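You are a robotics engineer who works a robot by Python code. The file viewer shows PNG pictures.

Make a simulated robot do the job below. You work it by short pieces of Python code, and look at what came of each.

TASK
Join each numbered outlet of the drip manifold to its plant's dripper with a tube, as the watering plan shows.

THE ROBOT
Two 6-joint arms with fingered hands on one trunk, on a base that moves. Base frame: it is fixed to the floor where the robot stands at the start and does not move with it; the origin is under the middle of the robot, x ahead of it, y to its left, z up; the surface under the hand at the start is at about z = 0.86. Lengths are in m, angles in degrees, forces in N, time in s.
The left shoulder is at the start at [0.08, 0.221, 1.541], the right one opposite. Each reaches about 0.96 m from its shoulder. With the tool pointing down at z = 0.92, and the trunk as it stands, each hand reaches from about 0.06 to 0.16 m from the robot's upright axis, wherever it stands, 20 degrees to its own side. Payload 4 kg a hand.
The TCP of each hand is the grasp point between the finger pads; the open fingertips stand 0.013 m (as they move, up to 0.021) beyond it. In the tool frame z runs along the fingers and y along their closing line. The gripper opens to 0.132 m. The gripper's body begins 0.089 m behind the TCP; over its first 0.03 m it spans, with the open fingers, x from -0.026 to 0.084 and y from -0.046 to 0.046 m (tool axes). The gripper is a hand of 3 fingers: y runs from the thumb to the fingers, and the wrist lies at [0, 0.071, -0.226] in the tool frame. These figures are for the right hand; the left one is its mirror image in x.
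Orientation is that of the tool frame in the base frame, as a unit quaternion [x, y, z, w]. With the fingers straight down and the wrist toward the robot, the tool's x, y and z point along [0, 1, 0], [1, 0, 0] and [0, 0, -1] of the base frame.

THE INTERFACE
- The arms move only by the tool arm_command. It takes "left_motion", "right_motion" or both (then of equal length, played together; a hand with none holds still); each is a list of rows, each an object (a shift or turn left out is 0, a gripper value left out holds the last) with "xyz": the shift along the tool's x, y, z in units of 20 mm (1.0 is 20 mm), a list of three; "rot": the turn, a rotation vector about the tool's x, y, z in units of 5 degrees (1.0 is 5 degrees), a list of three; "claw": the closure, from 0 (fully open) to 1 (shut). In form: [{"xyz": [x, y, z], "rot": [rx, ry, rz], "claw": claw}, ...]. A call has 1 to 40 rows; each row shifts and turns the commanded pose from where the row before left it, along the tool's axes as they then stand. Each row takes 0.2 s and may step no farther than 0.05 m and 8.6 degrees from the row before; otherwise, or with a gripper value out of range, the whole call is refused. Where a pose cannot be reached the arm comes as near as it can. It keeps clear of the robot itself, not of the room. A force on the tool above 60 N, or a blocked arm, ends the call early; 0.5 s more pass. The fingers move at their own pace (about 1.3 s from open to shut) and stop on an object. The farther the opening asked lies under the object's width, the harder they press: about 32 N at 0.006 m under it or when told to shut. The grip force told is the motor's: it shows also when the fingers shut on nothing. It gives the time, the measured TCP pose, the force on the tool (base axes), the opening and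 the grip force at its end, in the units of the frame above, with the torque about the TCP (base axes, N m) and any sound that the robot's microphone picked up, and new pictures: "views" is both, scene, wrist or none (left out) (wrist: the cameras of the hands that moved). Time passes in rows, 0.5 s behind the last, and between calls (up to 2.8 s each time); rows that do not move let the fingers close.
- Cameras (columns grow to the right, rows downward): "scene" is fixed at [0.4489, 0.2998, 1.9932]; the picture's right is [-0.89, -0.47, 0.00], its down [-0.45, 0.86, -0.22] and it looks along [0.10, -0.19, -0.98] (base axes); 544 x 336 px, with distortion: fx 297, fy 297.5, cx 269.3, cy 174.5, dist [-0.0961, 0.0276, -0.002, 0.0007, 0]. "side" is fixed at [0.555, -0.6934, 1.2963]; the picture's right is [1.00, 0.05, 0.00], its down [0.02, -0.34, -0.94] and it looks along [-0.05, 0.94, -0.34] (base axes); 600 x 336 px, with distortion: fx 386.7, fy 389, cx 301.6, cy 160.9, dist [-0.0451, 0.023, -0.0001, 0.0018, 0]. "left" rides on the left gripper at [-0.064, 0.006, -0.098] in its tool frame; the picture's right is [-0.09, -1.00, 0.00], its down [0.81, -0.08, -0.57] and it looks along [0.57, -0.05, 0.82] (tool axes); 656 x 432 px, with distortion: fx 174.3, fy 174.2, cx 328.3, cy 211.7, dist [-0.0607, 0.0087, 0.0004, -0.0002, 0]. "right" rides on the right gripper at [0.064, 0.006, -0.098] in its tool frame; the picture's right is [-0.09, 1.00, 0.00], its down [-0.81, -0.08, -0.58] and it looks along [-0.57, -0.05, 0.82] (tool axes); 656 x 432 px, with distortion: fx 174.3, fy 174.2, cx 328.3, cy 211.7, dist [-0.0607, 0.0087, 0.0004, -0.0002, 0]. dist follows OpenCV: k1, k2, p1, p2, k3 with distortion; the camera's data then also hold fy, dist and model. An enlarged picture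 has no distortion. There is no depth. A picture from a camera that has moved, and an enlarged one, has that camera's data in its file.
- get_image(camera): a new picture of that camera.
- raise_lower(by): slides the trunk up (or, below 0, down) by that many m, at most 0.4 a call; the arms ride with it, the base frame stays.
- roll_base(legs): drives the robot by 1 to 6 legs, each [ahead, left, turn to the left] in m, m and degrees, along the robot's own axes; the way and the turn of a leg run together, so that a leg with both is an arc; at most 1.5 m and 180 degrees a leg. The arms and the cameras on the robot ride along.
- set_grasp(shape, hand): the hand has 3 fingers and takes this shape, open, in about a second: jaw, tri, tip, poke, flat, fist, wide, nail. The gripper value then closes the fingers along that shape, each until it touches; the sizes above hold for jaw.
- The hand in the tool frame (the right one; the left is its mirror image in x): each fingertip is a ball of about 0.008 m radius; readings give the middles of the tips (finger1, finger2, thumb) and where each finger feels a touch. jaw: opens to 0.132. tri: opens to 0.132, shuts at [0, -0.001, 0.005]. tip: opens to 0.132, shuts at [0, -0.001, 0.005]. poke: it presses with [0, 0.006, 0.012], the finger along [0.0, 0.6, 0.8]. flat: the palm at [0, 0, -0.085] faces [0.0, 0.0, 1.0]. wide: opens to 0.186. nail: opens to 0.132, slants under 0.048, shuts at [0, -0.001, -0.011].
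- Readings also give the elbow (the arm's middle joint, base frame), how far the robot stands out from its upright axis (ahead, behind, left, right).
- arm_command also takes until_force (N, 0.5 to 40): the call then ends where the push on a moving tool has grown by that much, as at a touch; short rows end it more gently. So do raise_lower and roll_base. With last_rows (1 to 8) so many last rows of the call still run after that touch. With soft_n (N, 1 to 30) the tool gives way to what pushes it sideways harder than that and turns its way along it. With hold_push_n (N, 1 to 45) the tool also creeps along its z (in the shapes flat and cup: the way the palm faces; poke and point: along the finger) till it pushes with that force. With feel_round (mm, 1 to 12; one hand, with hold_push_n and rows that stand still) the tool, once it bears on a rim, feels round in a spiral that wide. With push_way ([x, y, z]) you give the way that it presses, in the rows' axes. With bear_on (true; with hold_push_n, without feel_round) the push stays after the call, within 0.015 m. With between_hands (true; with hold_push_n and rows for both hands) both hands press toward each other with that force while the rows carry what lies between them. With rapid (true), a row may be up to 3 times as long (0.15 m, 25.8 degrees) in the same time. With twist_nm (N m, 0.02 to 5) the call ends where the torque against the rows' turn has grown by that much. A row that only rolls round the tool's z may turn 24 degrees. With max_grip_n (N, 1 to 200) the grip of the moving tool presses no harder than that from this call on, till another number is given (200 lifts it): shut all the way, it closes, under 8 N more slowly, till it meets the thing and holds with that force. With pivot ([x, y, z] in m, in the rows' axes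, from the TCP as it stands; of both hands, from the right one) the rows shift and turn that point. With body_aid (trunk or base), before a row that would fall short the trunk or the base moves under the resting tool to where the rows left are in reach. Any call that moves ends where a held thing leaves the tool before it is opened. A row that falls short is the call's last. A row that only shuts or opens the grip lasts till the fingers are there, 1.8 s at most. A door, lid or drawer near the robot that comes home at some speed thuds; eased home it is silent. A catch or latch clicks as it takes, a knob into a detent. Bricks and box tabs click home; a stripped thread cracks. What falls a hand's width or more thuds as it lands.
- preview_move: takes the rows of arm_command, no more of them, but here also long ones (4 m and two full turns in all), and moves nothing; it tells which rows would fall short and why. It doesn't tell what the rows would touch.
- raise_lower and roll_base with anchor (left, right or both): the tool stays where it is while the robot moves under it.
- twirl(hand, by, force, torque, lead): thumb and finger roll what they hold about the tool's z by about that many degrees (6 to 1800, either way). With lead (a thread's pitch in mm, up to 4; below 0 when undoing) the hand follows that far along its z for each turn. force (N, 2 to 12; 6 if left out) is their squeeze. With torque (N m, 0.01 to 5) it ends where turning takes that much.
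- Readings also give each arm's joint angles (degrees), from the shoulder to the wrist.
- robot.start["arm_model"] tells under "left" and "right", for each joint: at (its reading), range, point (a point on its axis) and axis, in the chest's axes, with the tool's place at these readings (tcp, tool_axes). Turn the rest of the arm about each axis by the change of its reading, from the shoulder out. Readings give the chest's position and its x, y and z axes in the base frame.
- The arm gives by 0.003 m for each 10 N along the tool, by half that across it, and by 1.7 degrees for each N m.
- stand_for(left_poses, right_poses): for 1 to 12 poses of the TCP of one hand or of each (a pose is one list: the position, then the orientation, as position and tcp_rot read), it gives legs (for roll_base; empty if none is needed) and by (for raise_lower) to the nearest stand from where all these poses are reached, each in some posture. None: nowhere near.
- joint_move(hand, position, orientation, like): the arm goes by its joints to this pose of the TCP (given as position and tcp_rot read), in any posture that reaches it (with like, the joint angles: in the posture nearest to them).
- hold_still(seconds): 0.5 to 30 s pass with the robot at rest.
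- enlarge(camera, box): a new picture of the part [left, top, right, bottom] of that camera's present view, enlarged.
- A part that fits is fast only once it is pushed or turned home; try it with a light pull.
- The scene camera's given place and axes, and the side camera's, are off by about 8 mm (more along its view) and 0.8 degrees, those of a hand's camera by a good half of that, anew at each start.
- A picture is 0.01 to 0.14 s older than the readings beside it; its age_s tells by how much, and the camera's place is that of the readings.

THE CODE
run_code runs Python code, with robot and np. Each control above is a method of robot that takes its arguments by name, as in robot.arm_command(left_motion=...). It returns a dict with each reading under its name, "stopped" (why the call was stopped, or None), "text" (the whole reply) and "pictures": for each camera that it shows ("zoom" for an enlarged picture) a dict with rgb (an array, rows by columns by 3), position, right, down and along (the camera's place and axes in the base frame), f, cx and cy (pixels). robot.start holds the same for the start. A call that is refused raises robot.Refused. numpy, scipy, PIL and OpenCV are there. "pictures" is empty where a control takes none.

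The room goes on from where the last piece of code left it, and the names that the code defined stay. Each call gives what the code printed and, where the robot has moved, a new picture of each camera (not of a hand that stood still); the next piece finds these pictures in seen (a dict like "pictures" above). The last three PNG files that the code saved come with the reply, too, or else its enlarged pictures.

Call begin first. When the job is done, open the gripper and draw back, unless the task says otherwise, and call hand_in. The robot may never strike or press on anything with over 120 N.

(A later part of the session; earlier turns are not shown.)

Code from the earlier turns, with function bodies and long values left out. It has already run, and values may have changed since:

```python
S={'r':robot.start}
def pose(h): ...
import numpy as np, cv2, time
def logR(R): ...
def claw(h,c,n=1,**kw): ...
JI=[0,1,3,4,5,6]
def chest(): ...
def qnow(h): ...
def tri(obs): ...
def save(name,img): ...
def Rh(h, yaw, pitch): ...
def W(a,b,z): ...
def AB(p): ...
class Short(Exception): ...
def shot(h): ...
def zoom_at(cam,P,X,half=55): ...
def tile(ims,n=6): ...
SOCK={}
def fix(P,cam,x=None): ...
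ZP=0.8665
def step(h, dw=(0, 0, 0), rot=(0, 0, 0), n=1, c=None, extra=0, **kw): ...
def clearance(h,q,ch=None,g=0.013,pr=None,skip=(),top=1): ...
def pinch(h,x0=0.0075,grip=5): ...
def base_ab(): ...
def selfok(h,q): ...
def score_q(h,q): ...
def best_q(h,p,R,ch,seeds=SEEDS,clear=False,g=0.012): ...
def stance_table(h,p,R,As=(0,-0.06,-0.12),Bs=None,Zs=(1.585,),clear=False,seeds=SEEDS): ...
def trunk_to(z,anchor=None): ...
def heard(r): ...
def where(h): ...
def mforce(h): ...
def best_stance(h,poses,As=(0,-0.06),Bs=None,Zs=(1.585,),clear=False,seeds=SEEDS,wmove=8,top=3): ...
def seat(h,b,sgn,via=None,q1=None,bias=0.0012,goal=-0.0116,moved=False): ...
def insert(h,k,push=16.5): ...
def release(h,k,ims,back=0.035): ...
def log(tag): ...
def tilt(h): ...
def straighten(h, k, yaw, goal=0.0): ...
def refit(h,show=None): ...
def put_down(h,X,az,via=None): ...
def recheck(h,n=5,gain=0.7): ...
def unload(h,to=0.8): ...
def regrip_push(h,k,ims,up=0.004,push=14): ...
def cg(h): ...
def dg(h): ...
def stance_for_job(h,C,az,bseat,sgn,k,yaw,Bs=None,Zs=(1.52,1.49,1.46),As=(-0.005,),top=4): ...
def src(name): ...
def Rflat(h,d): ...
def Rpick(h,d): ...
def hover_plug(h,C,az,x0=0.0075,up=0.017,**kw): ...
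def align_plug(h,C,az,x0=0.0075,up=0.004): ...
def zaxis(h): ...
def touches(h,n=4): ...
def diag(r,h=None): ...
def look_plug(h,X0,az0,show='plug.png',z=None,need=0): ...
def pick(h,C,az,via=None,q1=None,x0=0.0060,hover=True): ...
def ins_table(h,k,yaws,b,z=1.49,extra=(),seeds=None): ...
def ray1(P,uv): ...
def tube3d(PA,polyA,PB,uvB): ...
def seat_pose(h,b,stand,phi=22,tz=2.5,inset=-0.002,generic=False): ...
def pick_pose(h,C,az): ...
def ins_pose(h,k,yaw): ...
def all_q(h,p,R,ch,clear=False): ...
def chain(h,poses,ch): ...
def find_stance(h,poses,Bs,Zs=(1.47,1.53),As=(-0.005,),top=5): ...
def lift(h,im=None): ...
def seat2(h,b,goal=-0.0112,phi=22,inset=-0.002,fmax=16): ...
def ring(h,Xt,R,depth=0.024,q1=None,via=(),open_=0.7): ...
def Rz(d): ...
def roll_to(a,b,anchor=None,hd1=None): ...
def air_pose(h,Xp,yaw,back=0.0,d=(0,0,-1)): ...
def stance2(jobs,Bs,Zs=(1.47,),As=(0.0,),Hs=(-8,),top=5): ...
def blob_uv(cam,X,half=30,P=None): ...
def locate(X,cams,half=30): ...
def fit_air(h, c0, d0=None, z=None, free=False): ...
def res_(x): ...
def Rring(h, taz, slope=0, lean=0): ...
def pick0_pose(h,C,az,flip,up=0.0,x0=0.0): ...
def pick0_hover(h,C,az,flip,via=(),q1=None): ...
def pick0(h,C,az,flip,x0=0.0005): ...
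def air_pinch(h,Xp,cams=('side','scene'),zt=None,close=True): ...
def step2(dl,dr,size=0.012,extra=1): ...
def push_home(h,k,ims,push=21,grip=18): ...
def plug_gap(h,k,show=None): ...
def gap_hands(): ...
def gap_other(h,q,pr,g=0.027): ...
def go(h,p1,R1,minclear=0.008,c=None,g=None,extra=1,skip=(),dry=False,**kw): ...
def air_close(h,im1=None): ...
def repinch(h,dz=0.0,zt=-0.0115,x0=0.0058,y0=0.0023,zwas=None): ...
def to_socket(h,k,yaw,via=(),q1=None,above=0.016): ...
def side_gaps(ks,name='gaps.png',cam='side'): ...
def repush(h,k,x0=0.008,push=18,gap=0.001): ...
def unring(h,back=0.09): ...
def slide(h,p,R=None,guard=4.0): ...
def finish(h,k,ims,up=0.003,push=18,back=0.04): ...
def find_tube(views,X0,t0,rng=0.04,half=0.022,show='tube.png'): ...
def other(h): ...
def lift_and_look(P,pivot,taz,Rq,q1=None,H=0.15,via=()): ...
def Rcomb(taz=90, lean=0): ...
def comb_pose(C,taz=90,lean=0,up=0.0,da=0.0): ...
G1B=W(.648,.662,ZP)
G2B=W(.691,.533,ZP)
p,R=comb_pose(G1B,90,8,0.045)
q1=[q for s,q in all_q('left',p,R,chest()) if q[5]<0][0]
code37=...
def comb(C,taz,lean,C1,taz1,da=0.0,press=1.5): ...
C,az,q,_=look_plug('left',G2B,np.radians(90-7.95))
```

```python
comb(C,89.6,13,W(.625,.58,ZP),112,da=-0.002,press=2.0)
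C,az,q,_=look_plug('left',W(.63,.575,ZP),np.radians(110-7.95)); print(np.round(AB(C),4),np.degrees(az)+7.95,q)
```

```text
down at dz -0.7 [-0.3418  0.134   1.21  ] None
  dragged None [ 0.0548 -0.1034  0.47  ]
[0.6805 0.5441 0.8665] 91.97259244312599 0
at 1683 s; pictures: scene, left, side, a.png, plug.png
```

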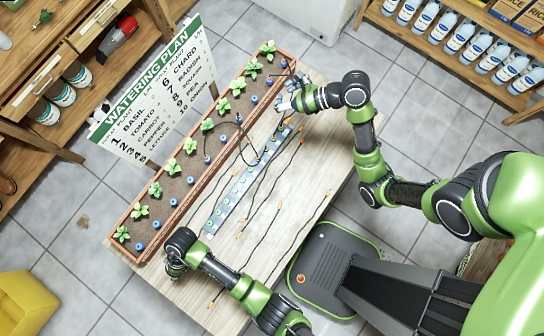

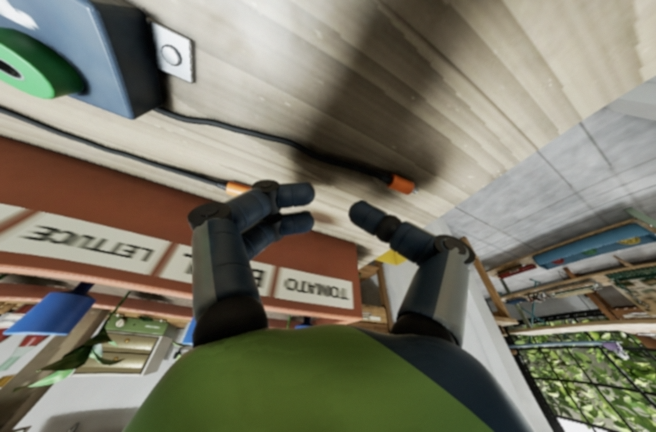

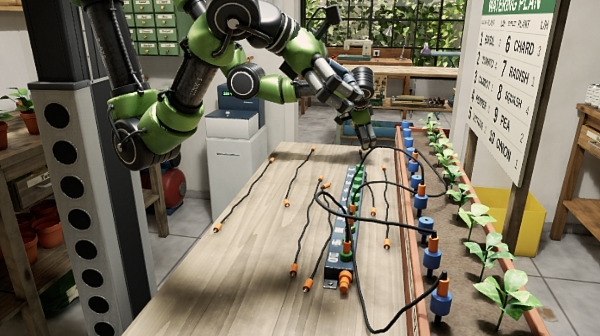

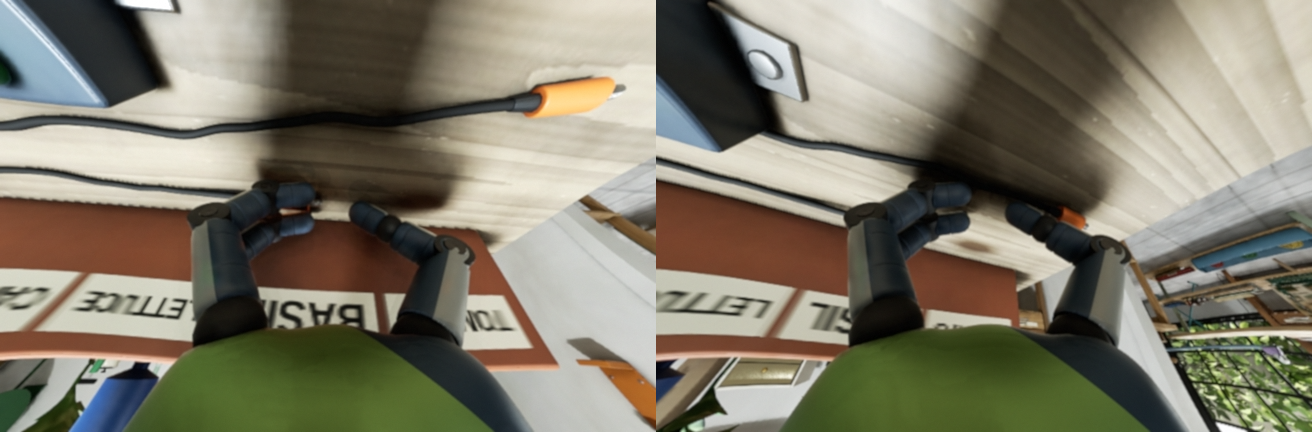

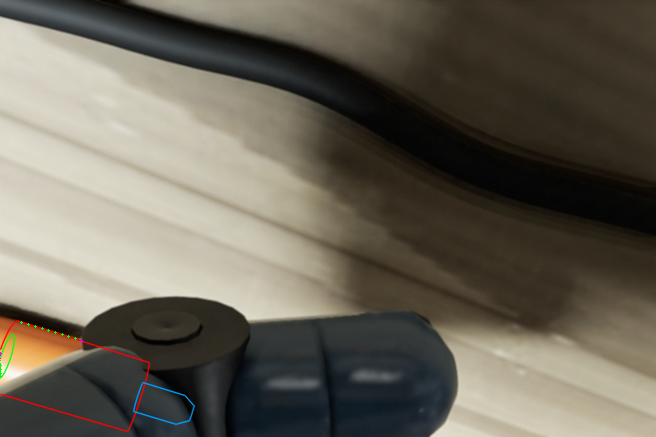

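```python
go('left',*comb_pose(W(.68,.544,ZP),92,6,0.035,-0.008),minclear=0.003,step=.015)
C,az,q,_=look_plug('left',W(.6805,.544,ZP),np.radians(92-7.95)); print(np.round(AB(C),4),np.degrees(az)+7.95,q)
p,R=comb_pose(C,92,4,0,0); print(clearance('left',qnow('left'),None,0.02,(p,R),top=3))
```

```text
rows 5 start (0.042, 'table', 'tip') min (0.0168, 'planter', 'mj') at 5 end (0.0168, 'planter', 'mj') margin 18 q [ -9  37  53 -40 -88 -83]
[0.6794 0.5355 0.8665] 93.03461239266525 0
[(0.0045, 'table', 'tip'), (0.0081, 'planter', 'mj'), (0.0244, 'd2', 'palm')]
at 1685 s; pictures: scene, left, side, plug.png
```

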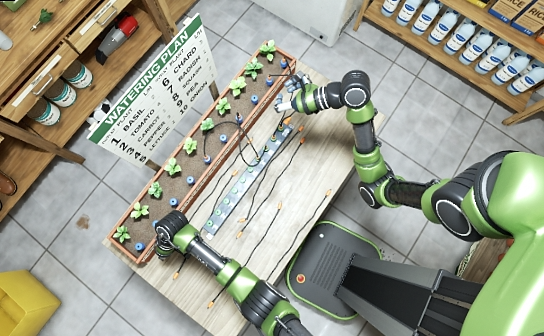

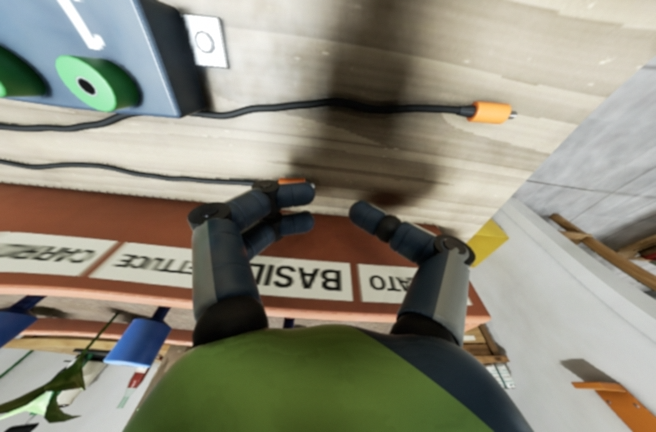

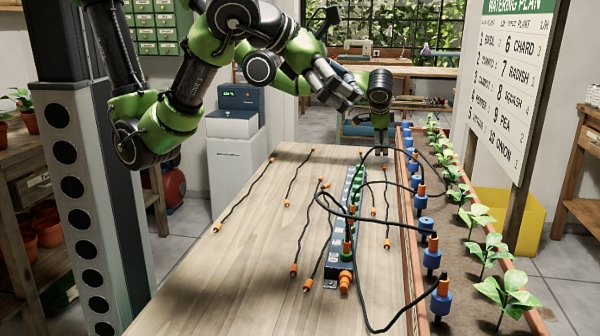

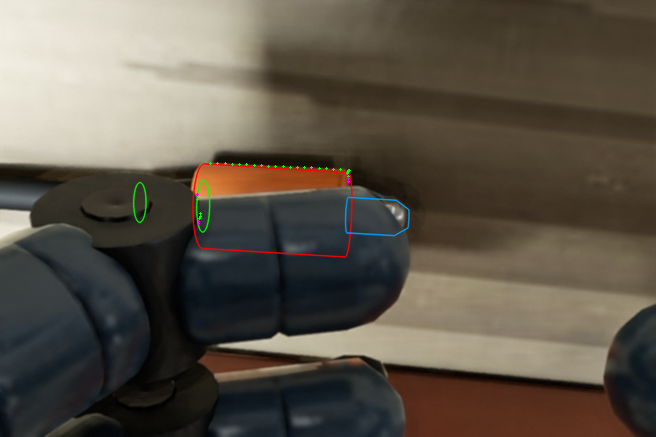

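```python
comb(C+W(0,0.003,0),93,3,W(.628,.541,ZP),100,da=-0.0005,press=2.5)
step('left',W(0.012,0,0.008),extra=2)
C,az,q,_=look_plug('left',W(.635,.536,ZP),np.radians(100-7.95)); print(np.round(AB(C),4),np.degrees(az)+7.95,q)
```

```text
down at dz -0.1 [ 0.2997 -0.049   0.91  ] None
  dragged None [0.0539 0.0479 0.78  ]
[0.6289 0.5272 0.8665] 104.56295664870235 44
at 1700 s; pictures: scene, left, side, a.png, plug.png
```

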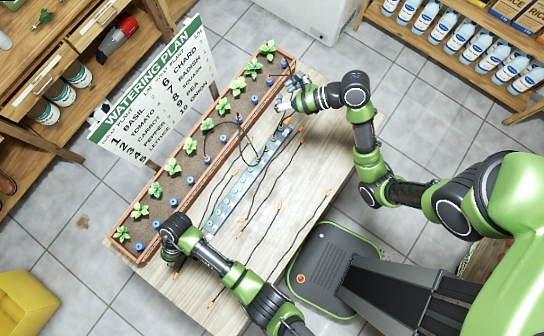

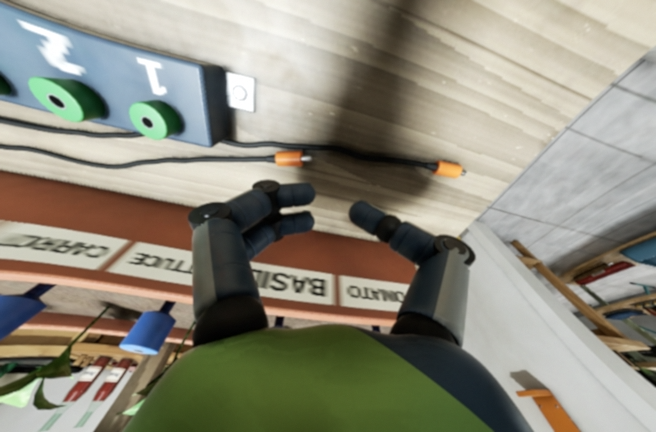

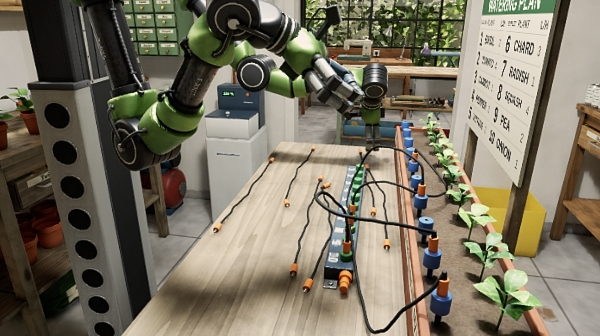

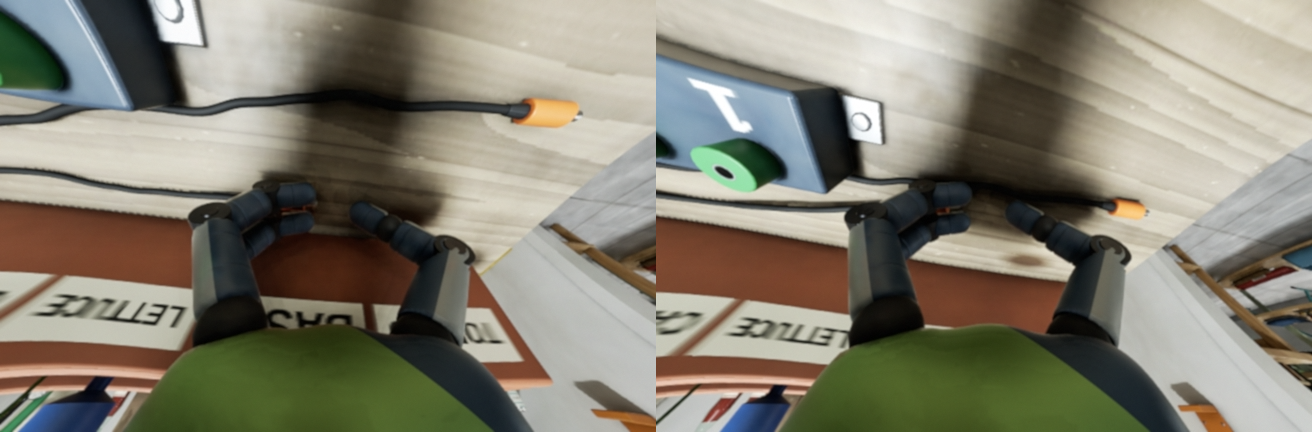

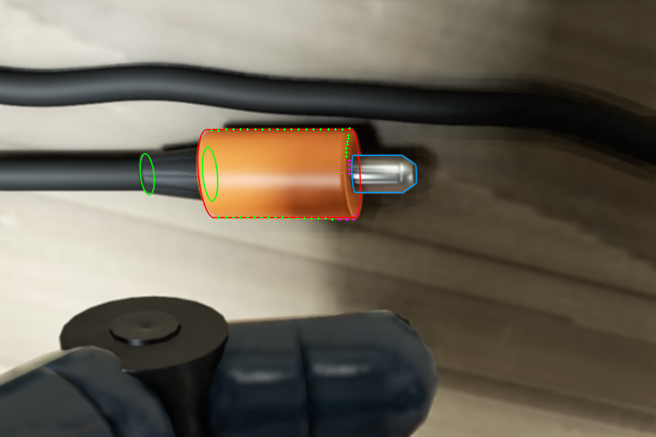

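```python
G2C,G2az=C,az
C,az,q,_=look_plug('left',W(.61,.65,ZP),np.radians(100-7.95)); print(np.round(AB(C),4),np.degrees(az)+7.95,q)
for flip in (False,True):
  for rt in (-85,-70):
    print('flip',flip,rt)
    Xr=W(.618,.545,.93); Rq=Rring('right',rt,35,8)
    o=stance2([('left',[pick0_pose('left',C,az,flip,0.15),pick0_pose('left',C,az,flip,0.0)]),('right',[(Xr+Rq[:,2]*0.026,Rq),(W(.61,.50,1.03),Rring('right',rt,20,10))])],Bs=[.35,.45,.5,.55],Zs=[1.42,1.46,1.5,1.54],Hs=(0,),top=3)
```

```text
[0.6011 0.6718 0.8665] 94.85925824468255 85
flip False -85
flip False -70
flip True -85
flip True -70
at 1700 s; pictures: plug.png
```

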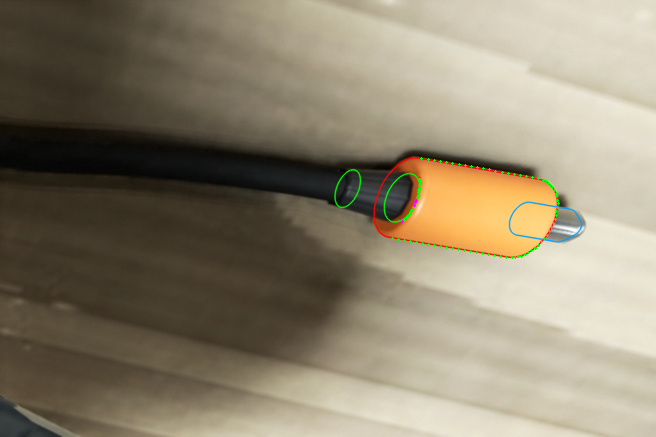

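```python
def sols(h,p,R,ch,neg=False): return [(round(s),np.round(q[JI]).astype(int).tolist()) for s,q in all_q(h,p,R,ch) if not neg or q[5]<0]
for b in (.25,.35,.45,.55):
  for z in (1.42,1.5):
    ch=(W(0,b,z),Rz(0)); print(b,z)
    print('   L F',sols('left',*pick0_pose('left',C,az,False,0.0),ch,1),' T',sols('left',*pick0_pose('left',C,az,True,0.0),ch,1))
    for rt,lean in ((-85,8),(-70,20),(-60,25)):
        Rq=Rring('right',rt,35,lean); print('   R',rt,lean,sols('right',W(.612,.565,.93)+Rq[:,2]*.026,Rq,ch,1))
```

```text
0.25 1.42
   L F []  T [(11, [13, 22, 73, 12, -57, 161])]
   R -85 8 [(19, [-36, 35, 53, -18, -33, -114])]
   R -70 20 []
   R -60 25 []
0.25 1.5
   L F []  T [(16, [13, 24, 56, 15, -43, 156])]
   R -85 8 [(5, [-36, 44, 22, -46, -14, -85])]
   R -70 20 [(7, [-36, 40, 25, -91, -5, -48])]
   R -60 25 [(2, [-34, 43, 18, 160, -9, 56])]
0.35 1.42
   L F [(3, [1, 53, 19, -3, -112, -4])]  T []
   R -85 8 []
   R -70 20 []
   R -60 25 []
0.35 1.5
   L F []  T []
   R -85 8 []
   R -70 20 []
   R -60 25 [(14, [-25, 23, 54, 57, -13, 158])]
0.45 1.42
   L F []  T []
   R -85 8 []
   R -70 20 []
   R -60 25 []
0.45 1.5
   L F []  T []
   R -85 8 []
   R -70 20 []
   R -60 25 [(20, [-15, 13, 67, 60, -24, 152])]
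0.55 1.42
   L F [(3, [-17, 53, 19, 10, -111, 14])]  T []
   R -85 8 []
   R -70 20 []
   R -60 25 [(10, [-2, 7, 89, 51, -43, 162])]
0.55 1.5
   L F []  T []
   R -85 8 []
   R -70 20 [(10, [-4, 7, 77, 50, -31, 162])]
   R -60 25 [(29, [-2, 9, 74, 66, -36, 143])]
at 1700 s; pictures: none, as the robot has not moved
```

```python
step('left',W(-0.03,0.02,0.05),n=4)
trunk_to(1.50)
p,R=pick0_pose('left',C,az,True,0.02); sol=all_q('left',p,R,chest()); print([(round(s),np.round(q[JI]).astype(int).tolist()) for s,q in sol])
q1=[q for s,q in sol if q[5]<0][0]
go('left',p+W(-0.03,0,0.11),R,q1=q1,via=[W(.56,.63,1.03)],astep=7.5,N=90)
C,az,q=pick0_hover('left',C,az,True)
C2,az2,q2,_=look_plug('left',C,az+np.pi,show='b.png'); print(np.round(AB(C2),4),np.degrees(az2)+7.95,q2)
```

```text
[(9, [10, 20, 66, 11, -48, 163])]
rows 45 start (0.0999, 'planter', 'dj') min (0.0966, 'planter', 'mj') at 42 end (0.0969, 'planter', 'mj') margin 6 q [ 11  15  93   9 -69 166]
rows 5 start (0.0971, 'planter', 'mj') min (0.0198, 'table', 'tip') at 5 end (0.0198, 'table', 'tip') margin 6 q [ 10  20  68  11 -48 163]
  plug [0.6032 0.6697 0.8665] az 87.7 q 58
[0.6031 0.6703 0.8665] 275.8292299871716 78
at 1714 s; pictures: scene, right, left, side, plug.png, b.png
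```

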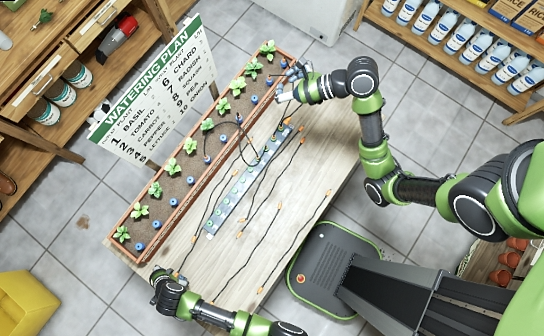

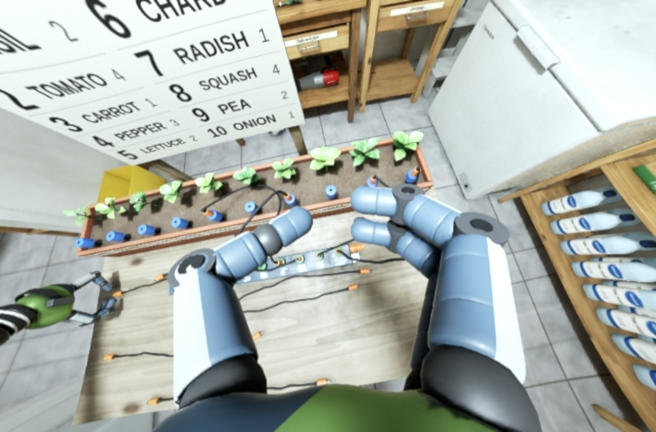

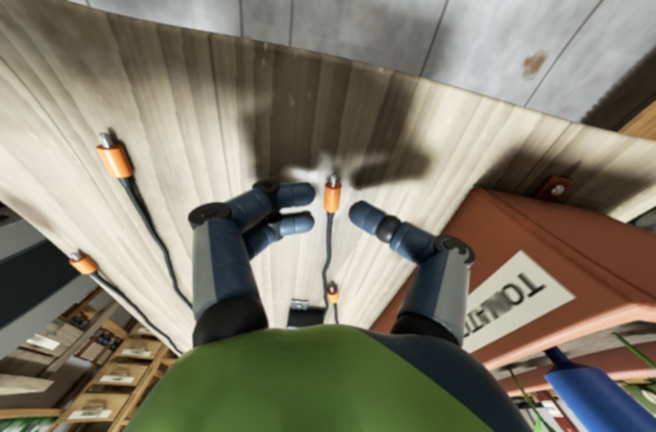

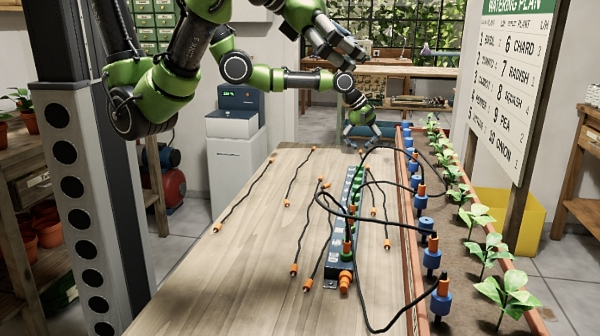

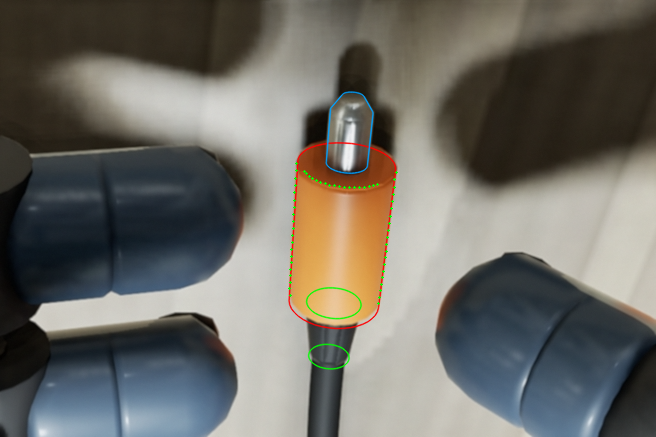

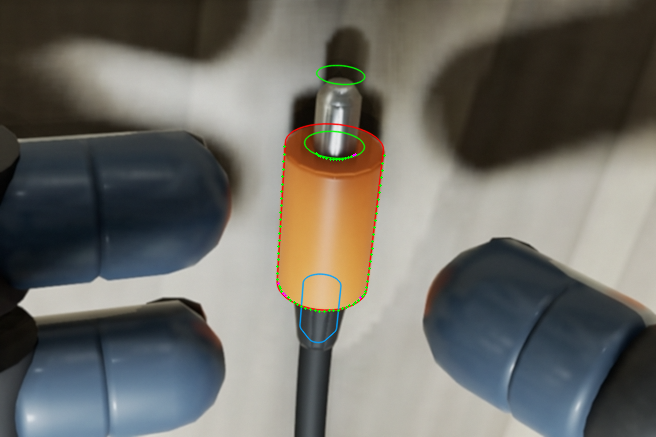

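```python
C,az=pick0('left',C,az,True)
diag(S['r'],'left')
```

```text
plug [0.6032 0.6697 0.8665] az 87.7 q 59 corr [  0.9  -3.  -16.2] [-0.3  0.3  0.6]
  plug [0.6024 0.6687 0.8665] az 87.5 q 53 corr [ 0.8 -1.4  0.4] [0.4 0.  0. ]
  touches [[-10.7, 6.0, -11.1], [7.5, 6.8, -9.2], [-1.2, -5.1, -11.1]] gap 0.0074
   F [-0.  -0.4  0.1] grip 9.6 gap 0.0074 tips [[-12.0, 12.4, -10.9], [12.2, 12.3, -10.9], [-0.7, -11.9, -12.0]] [[-10.3, 6.3, -11.0], [7.5, 6.4, -8.9], [-1.5, -5.2, -11.3]]
at 1724 s; pictures: scene, left, side, plug.png, pinch.png
```

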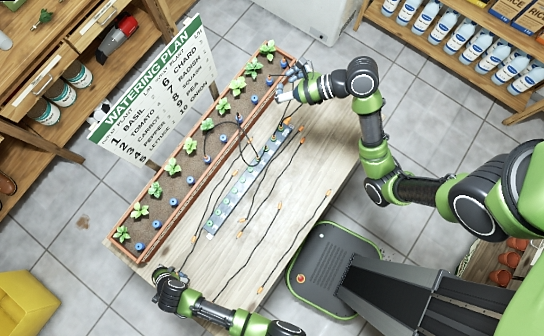

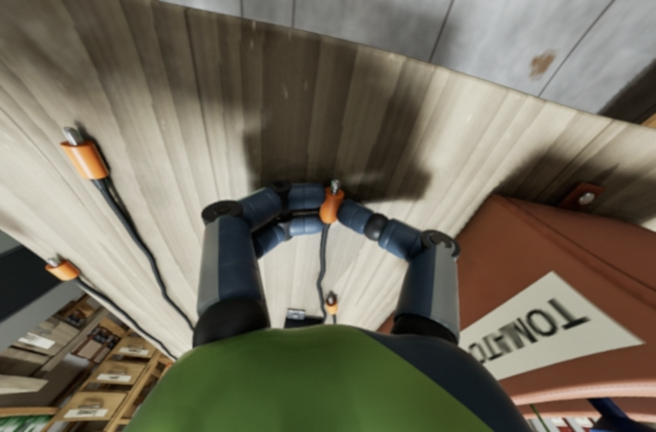

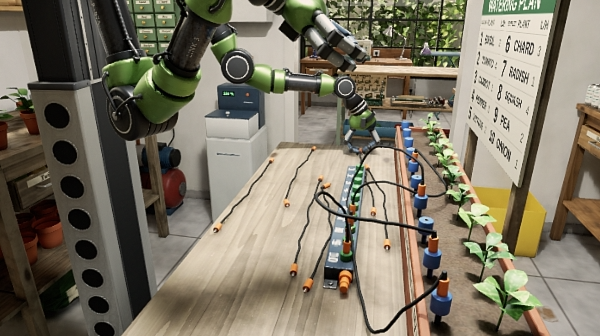

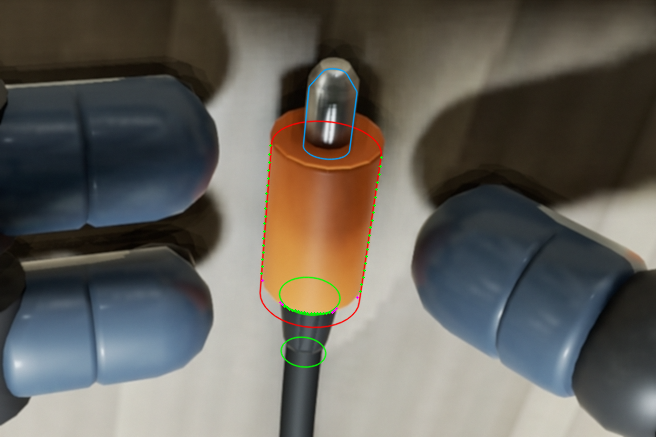

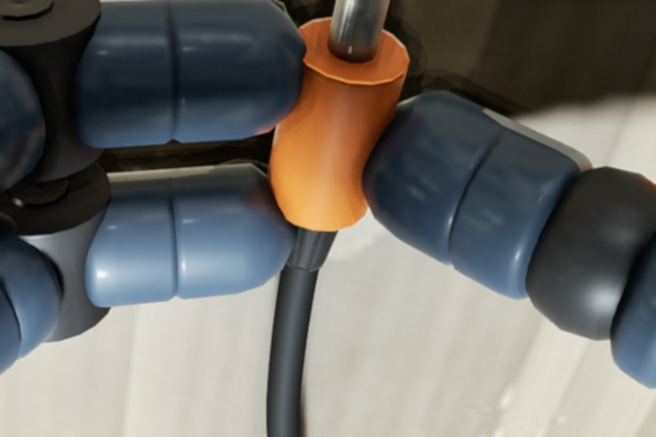

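```python
step('left',W(0.004,-0.006,0.03),n=5); diag(S['r'],'left')
step('left',W(0.016,-0.012,0.115),[0,0,-30],n=14,extra=2); diag(S['r'],'left')
p,R=pose('left'); print(np.round(AB(p),3),np.round(qnow('left')))
for b in (.35,.42,.48,.55):
    print(b,sols('left',p,R,(W(0,b,1.5),Rz(0)),1),[sols('right',W(.62,.56,.93)+Rq[:,2]*.026,Rq,(W(0,b,1.5),Rz(0)),1) for Rq in (Rring('right',-60,35,25),Rring('right',-66,35,25))])
```

```text
F [-0.  -0.4  0.1] grip 10.4 gap 0.0073 tips [[-12.0, 12.4, -10.9], [12.2, 12.3, -10.9], [-0.7, -11.9, -12.0]] [[-10.9, 5.7, -10.7], [7.3, 6.7, -9.3], [-0.5, -5.7, -11.5]]
   F [-0.1 -0.1 -0.3] grip 10.1 gap 0.0077 tips [[-12.0, 12.4, -10.9], [12.2, 12.3, -10.9], [0.6, -10.2, -12.8]] [[-10.7, 6.8, -11.4], [8.5, 6.7, -9.8], [-0.8, -5.1, -11.1]]
[0.623 0.65  1.007] [ 10.  25.   0.  82.  26. -76. 138.]
0.35 [(27, [3, 24, 83, 22, -73, 145])] [[(18, [-24, 23, 53, 60, -14, 154])], []]
0.42 [(20, [-5, 22, 85, 18, -71, 152])] [[(20, [-17, 17, 63, 60, -22, 152])], [(4, [-19, 15, 65, 46, -16, 168])]]
0.48 [(13, [-11, 22, 85, 14, -70, 159])] [[(24, [-10, 13, 68, 63, -28, 148])], [(14, [-12, 11, 71, 55, -22, 158])]]
0.55 [(6, [-19, 24, 83, 9, -67, 166])] [[(30, [-1, 10, 72, 66, -37, 142])], [(23, [-3, 8, 75, 61, -30, 149])]]
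at 1729 s; pictures: scene, left, side
```

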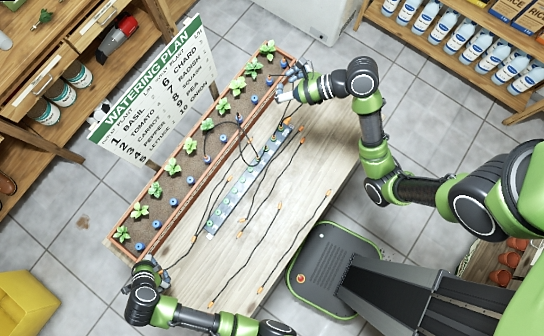

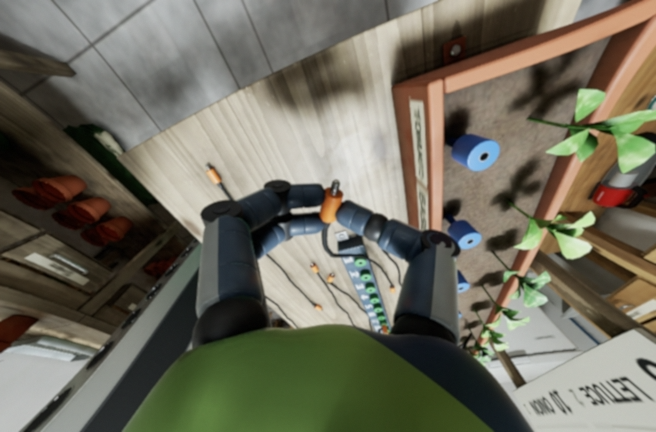

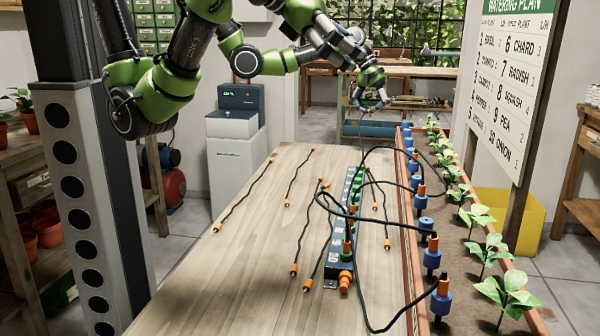

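```python
roll_to(0,.46,anchor='left',hd1=0); diag(S['r'],'left')
Ps=fix(shot('side'),'side'); Pc=fix(shot('scene'),'scene'); Pl=fix(shot('left'),'left')
X0=W(.612,.54,.94)
views=[fix(zoom_at('side',Ps,X0,40),'side'),fix(zoom_at('scene',Pc,X0,45),'scene'),fix(zoom_at('left',Pl,X0,70),'left')]
Xt,t,ts=find_tube(views,X0,W(0.1,-.68,0)-[0,0,.73])
```

```text
base [-0.001  0.462] 0.3 None
   F [-0.1 -0.1 -0.3] grip 10.5 gap 0.0077 tips [[-12.0, 12.4, -10.9], [12.2, 12.3, -10.9], [0.6, -10.2, -12.8]] [[-10.6, 7.5, -10.7], [8.6, 7.0, -10.2], [-1.2, -4.8, -11.2]]
  tube at [0.598 0.527 0.951] dir [ 0.11 -0.75 -0.66] scores [-0.    0.61  0.96] off mm [-14. -13.  11.]
at 1734 s; pictures: scene, right, side, tube.png
```

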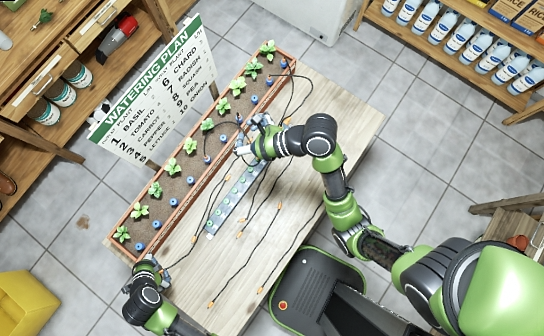

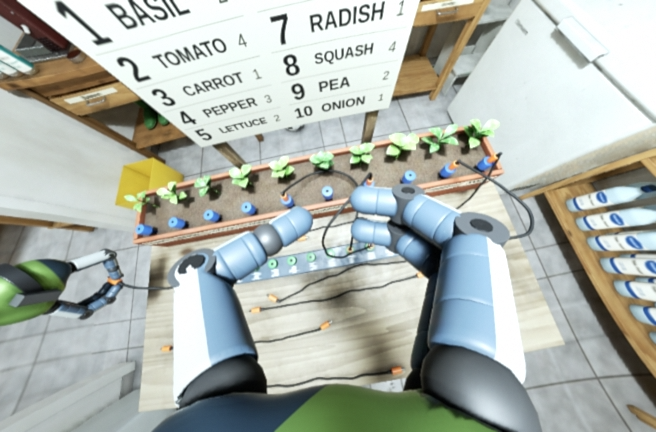

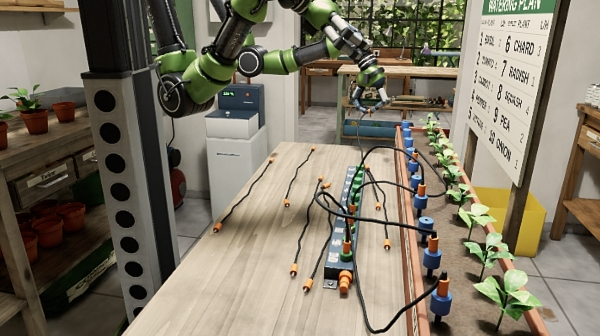

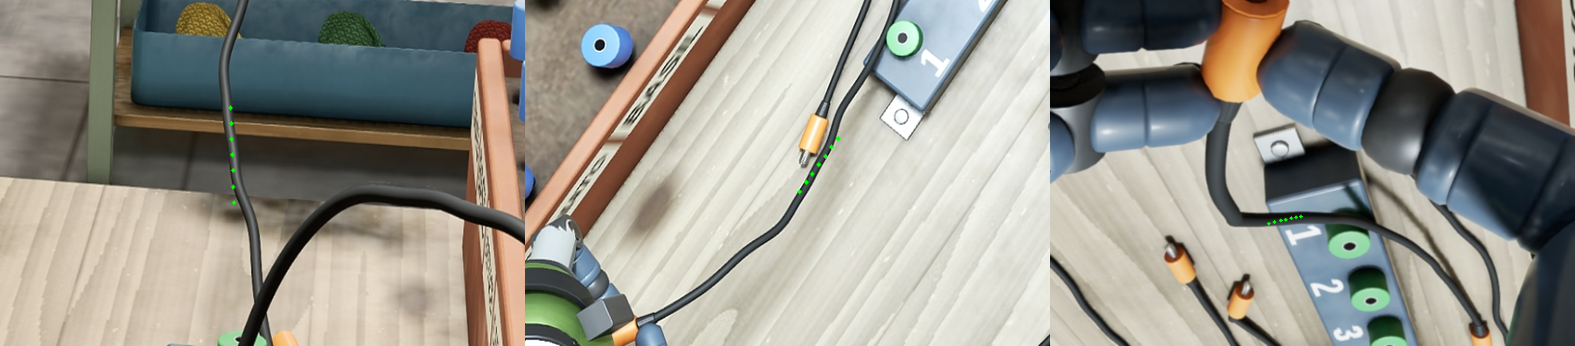

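```python
Rq=Rring('right',-63,38,22); claw('right',0.7,n=2,max_grip_n=5)
p=Xt-Rq[:,2]*0.045; sol=all_q('right',p,Rq,chest()); print([(round(s),np.round(q[JI]).astype(int).tolist()) for s,q in sol],np.round(qnow('right')))
q1=[q for s,q in sol if q[5]<0][0]
go('right',p,Rq,q1=q1,via=[W(.58,.36,1.17),W(.57,.46,1.07)])
Pr=fix(shot('right'),'right'); Ps=fix(shot('side'),'side'); Pl=fix(shot('left'),'left')
Xt,t,ts=find_tube([fix(zoom_at('side',Ps,Xt,40),'side'),Pr,fix(zoom_at('left',Pl,Xt,70),'left')],Xt,t,rng=0.02)
print(np.round(Rq.T@t,2))
```

```text
[(5, [-2, 4, 92, 49, -44, 167]), (27, [-2, 4, 92, -131, 44, -13])] [ 31.  10.   0. 130.  52. -96.  82.]
rows 20 start (0.2074, 'table', 'elbow') min (0.0715, 'o1', 'tip') at 20 end (0.0715, 'o1', 'tip') margin 5 q [ -2   4  92  50 -44 167]
  tube at [0.601 0.54  0.936] dir [ 0.34 -0.62 -0.71] scores [0.15 0.34 0.31] off mm [  3.  14. -15.]
[0.99 0.03 0.12]
at 1742 s; pictures: scene, right, side, tube.png
```

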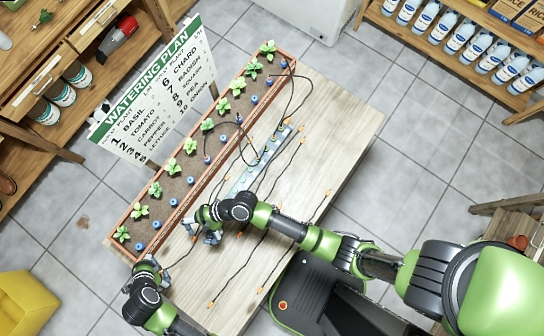

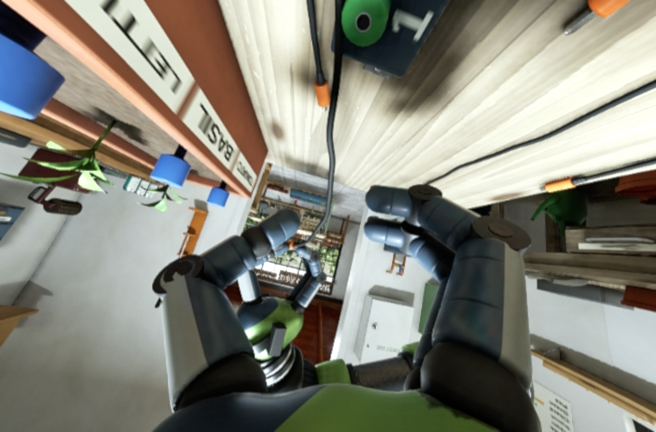

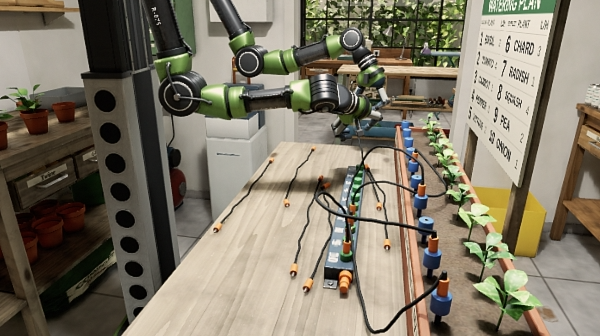

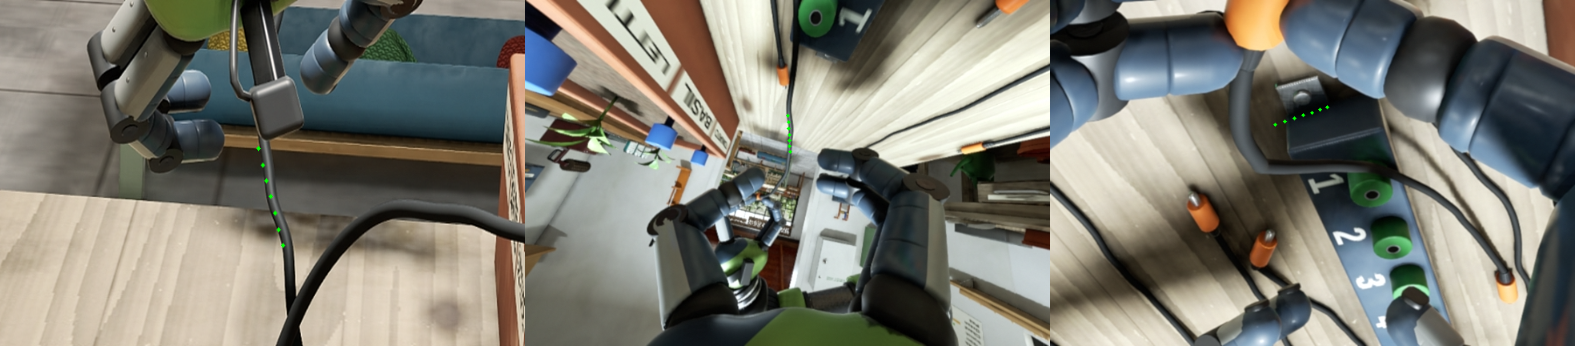

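```python
Xt=W(.598,.527,.951)
go('right',Xt+Rq[:,2]*0.032,Rq,minclear=0.003,step=0.012)
claw('right',1.0,n=5,max_grip_n=5); diag(S['r'],'right')
go('right',W(.60,.49,1.02),Rring('right',-60,20,26),step=.012)
diag(S['r'],'left')
```

```text
rows 7 start (0.0712, 'o1', 'tip') min (0.0298, 'o1', 'cam') at 7 end (0.0298, 'o1', 'cam') margin 6 q [ -9   7  79  54 -32 161]
   F [-0.1  0.  -0.2] grip 4.9 gap 0.0001 tips [[11.9, 5.2, -10.3], [-12.4, 5.1, -10.4], [-0.6, -3.4, -13.0]] [None, [-12.6, 5.1, -15.5], [0.4, -1.4, -17.2]]
rows 10 start (0.0295, 'o1', 'cam') min (0.0419, 'o1', 'cam') at 1 end (0.1017, 'o1', 'dj') margin 3 q [ -7   2 104  31 -44 169]
   F [-0.  -0.1 -0.1] grip 7.4 gap 0.0082 tips [[-12.0, 12.4, -10.9], [12.2, 12.3, -10.9], [-0.1, -11.9, -12.9]] [[-10.9, 6.8, -11.4], [8.3, 5.6, -7.5], [-0.8, -5.7, -11.3]]
at 1750 s; pictures: scene, right, side
```

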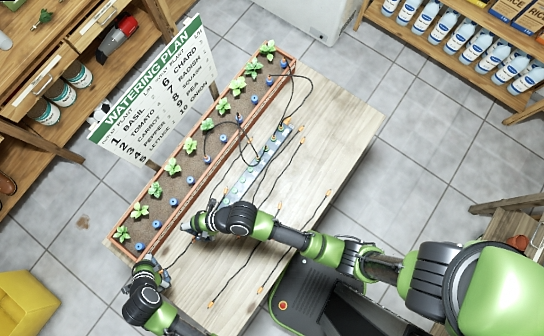

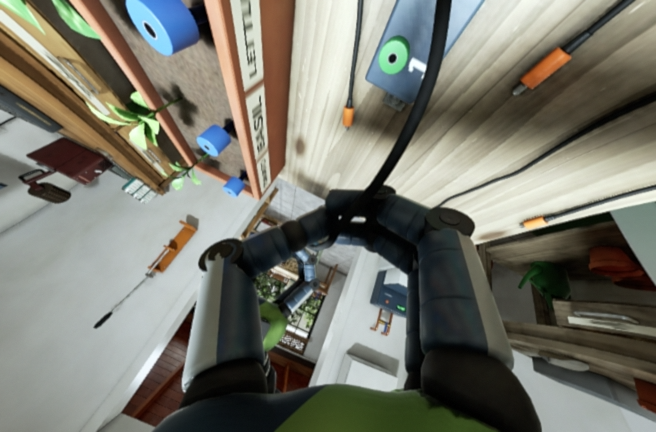

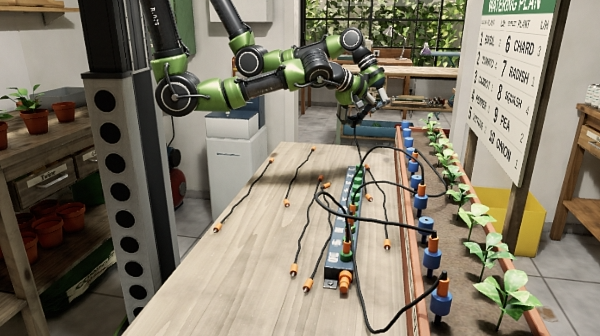

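```python
claw('left',0.7,n=4)
step('left',[0,0,0.03],n=3); step('left',W(-0.02,0.07,0.04),n=4)
go('left',W(.56,.80,1.15),Rh('left',10,55))
go('right',W(.61,.40,1.15),Rring('right',-56,5,34),step=.012)
go('right',W(.61,.36,1.27),Rring('right',-52,0,38),step=.012); step('right',extra=5)
```

```text
rows 11 start (0.1332, 'plants', 'dj') min (0.1423, 'plants', 'dj') at 1 end (0.2286, 'table', 'elbow') margin 19 q [ 12  11 121  42 -96  93]
rows 15 start (0.1017, 'o1', 'dj') min (0.109, 'o1', 'dj') at 1 end (0.1929, 'plants', 'tip') margin 3 q [  3   2 124  34 -59 157]
rows 12 start (0.195, 'plants', 'tip') min (0.1995, 'plants', 'tip') at 1 end (0.2057, 'table', 'elbow') margin 14 q [ 11  13 133  41 -76 158]
at 1766 s; pictures: scene, right, left, side
```

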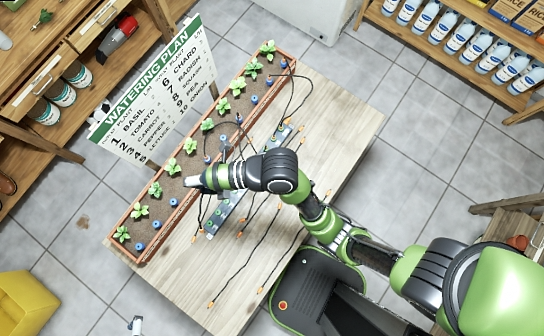

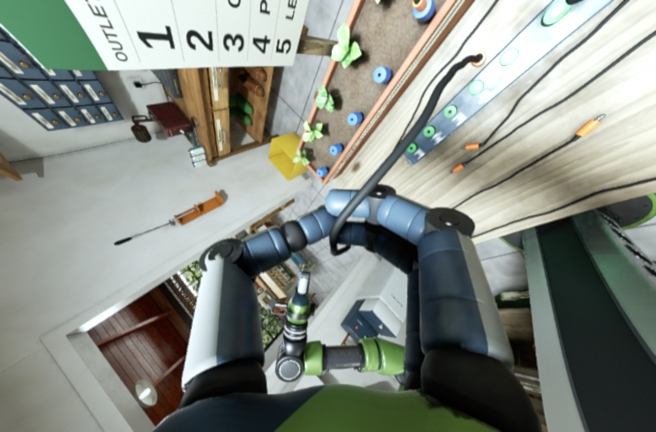

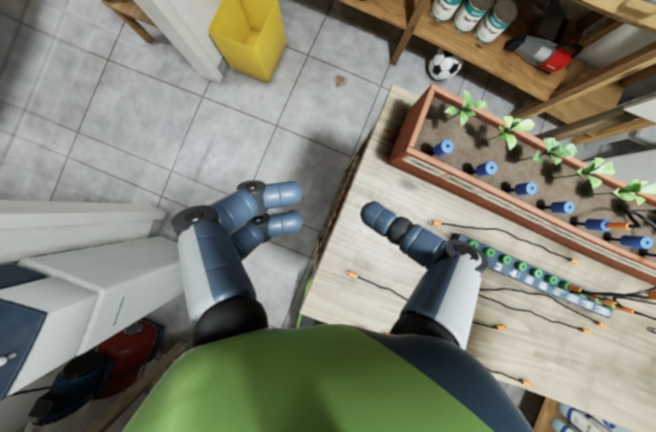

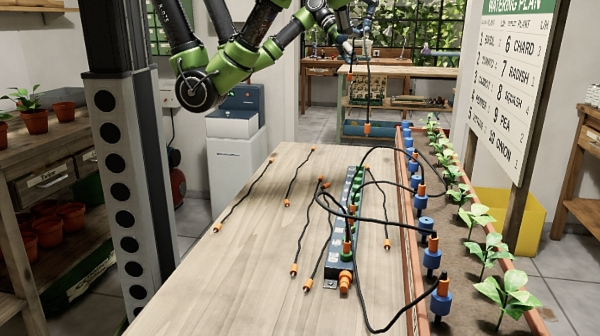

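```python
Ps=fix(shot('side'),'side'); Pr=fix(shot('right'),'right'); Pc=fix(shot('scene'),'scene')
XL=np.array(tri([(Ps,(368,128)),(Pr,(480,60))])); ring0=pose('right')[0]; print('long',np.round(AB(XL),3),'rel',np.round(AB(XL-ring0),3))
save('a.png',tile([cv2.resize(zoom_at('side',Ps,W(.61,.36,1.15),75)['rgb'],(656,368)),cv2.resize(zoom_at('scene',Pc,W(.61,.38,1.15),55)['rgb'],(656,368))],2))
rel=XL-ring0
for yaw in (-16,-26):
  for rt,ln in ((-52,38),(-40,38),(-30,30)):
    print('yaw',yaw,'ring',rt,ln)
    Xp=W(.69,-.018,1.09); Rr=Rring('right',rt,0,ln)
    o=stance2([('left',[air_pose('left',Xp,yaw,back=.06),ins_pose('left','d8',yaw)]),('right',[(Xp-rel,Rr),(SOCK['d8']+[0,0,.02]-rel,Rr)])],Bs=[-.05,0,.05,.1,.15,.2],Zs=[1.46,1.5,1.54],Hs=(0,),top=2)
```

```text
long [0.627 0.265 1.064] rel [ 0.015 -0.094 -0.208]
yaw -16 ring -52 38
  v 12 s 13 | a 0.000 b 0.10 z 1.46 hd 0 [[[-40, 11, 85, 71, -17, 20], [-35, 34, 36, 124, -26, -41]], [[-1, 30, 120, -151, 76, -14], [0, 26, 108, -147, 63, -24]]]
  v 6 s 7 | a 0.000 b 0.05 z 1.46 hd 0 [[[-34, 7, 89, 74, -23, 18], [-30, 28, 46, 110, -28, -28]], [[-8, 31, 118, -157, 73, -12], [-6, 27, 106, -152, 60, -20]]]
yaw -16 ring -40 38
  v 18 s 21 | a 0.000 b 0.05 z 1.46 hd 0 [[[-34, 7, 89, 74, -23, 18], [-30, 28, 46, 110, -28, -28]], [[-3, 33, 114, -141, 76, -21], [-2, 30, 102, -136, 65, -32]]]
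  v 17 s 18 | a 0.000 b 0.00 z 1.46 hd 0 [[[-28, 4, 93, 76, -29, 15], [-25, 24, 52, 103, -32, -20]], [[-9, 34, 112, -146, 73, -19], [-7, 31, 99, -141, 61, -29]]]
yaw -16 ring -30 30
  v 19 s 21 | a 0.000 b -0.05 z 1.46 hd 0 [[[-21, 2, 96, 79, -36, 13], [-19, 22, 56, 98, -37, -16]], [[-13, 42, 101, -143, 80, -23], [-11, 40, 88, -139, 70, -33]]]
  v 19 s 25 | a 0.000 b 0.00 z 1.46 hd 0 [[[-28, 4, 93, 76, -29, 15], [-25, 24, 52, 103, -32, -20]], [[-8, 40, 104, -139, 84, -24], [-6, 38, 92, -135, 73, -35]]]
yaw -26 ring -52 38
  v 11 s 13 | a 0.000 b 0.10 z 1.46 hd 0 [[[-34, 11, 85, 81, -33, 11], [-31, 36, 33, 111, -38, -32]], [[-1, 30, 120, -151, 76, -14], [0, 26, 108, -147, 63, -24]]]
  v 6 s 7 | a 0.000 b 0.05 z 1.46 hd 0 [[[-28, 8, 89, 82, -39, 11], [-26, 30, 43, 103, -41, -23]], [[-8, 31, 118, -157, 73, -12], [-6, 27, 106, -152, 60, -20]]]
yaw -26 ring -40 38
  v 18 s 19 | a 0.000 b 0.05 z 1.46 hd 0 [[[-28, 8, 89, 82, -39, 11], [-26, 30, 43, 103, -41, -23]], [[-3, 33, 114, -141, 76, -21], [-2, 30, 102, -136, 65, -32]]]
  v 17 s 18 | a 0.000 b 0.00 z 1.46 hd 0 [[[-21, 5, 92, 83, -45, 10], [-20, 27, 48, 98, -46, -19]], [[-9, 34, 112, -146, 73, -19], [-7, 31, 99, -141, 61, -29]]]
yaw -26 ring -30 30
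  v 19 s 21 | a 0.000 b -0.05 z 1.46 hd 0 [[[-14, 4, 93, 84, -52, 9], [-15, 25, 51, 95, -51, -16]], [[-13, 42, 101, -143, 80, -23], [-11, 40, 88, -139, 70, -33]]]
  v 19 s 23 | a 0.000 b 0.00 z 1.46 hd 0 [[[-21, 5, 92, 83, -45, 10], [-20, 27, 48, 98, -46, -19]], [[-8, 40, 104, -139, 84, -24], [-6, 38, 92, -135, 73, -35]]]
at 1766 s; pictures: a.png
```

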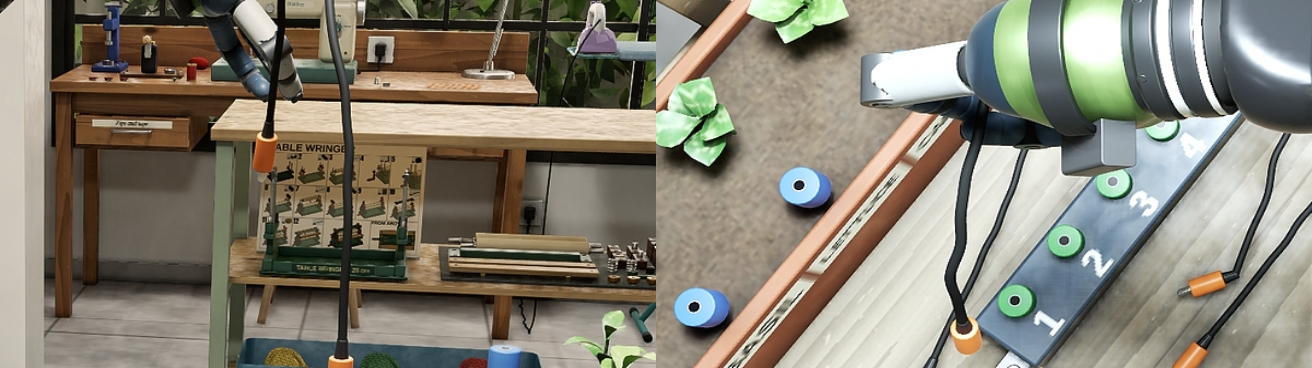

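```python
go('right',W(.66,.40,1.31),Rring('right',-42,0,38),step=.012)
roll_to(0,.14,hd1=0)
roll_to(0,.05,anchor='right',hd1=0); trunk_to(1.46,anchor='right')
step('right',extra=6); print(np.round(AB(pose('right')[0]),3),np.round(qnow('right')),np.round(AB(pose('left')[0]),3),np.round(qnow('left')))
```

```text
rows 7 start (0.2069, 'table', 'elbow') min (0.2091, 'table', 'elbow') at 1 end (0.2206, 'sign', 'cam') margin 14 q [  8  26 121  48 -79 155]
base [0.001 0.143] -0.0 None
base [0.001 0.051] 0.2 None
[0.659 0.081 1.308] [ -5.  32.   0. 120.  35. -78. 163.] [0.562 0.387 1.11 ] [ 12.  11.   0. 120.  42. -96.  92.]
at 1777 s; pictures: scene, right, left, side
```

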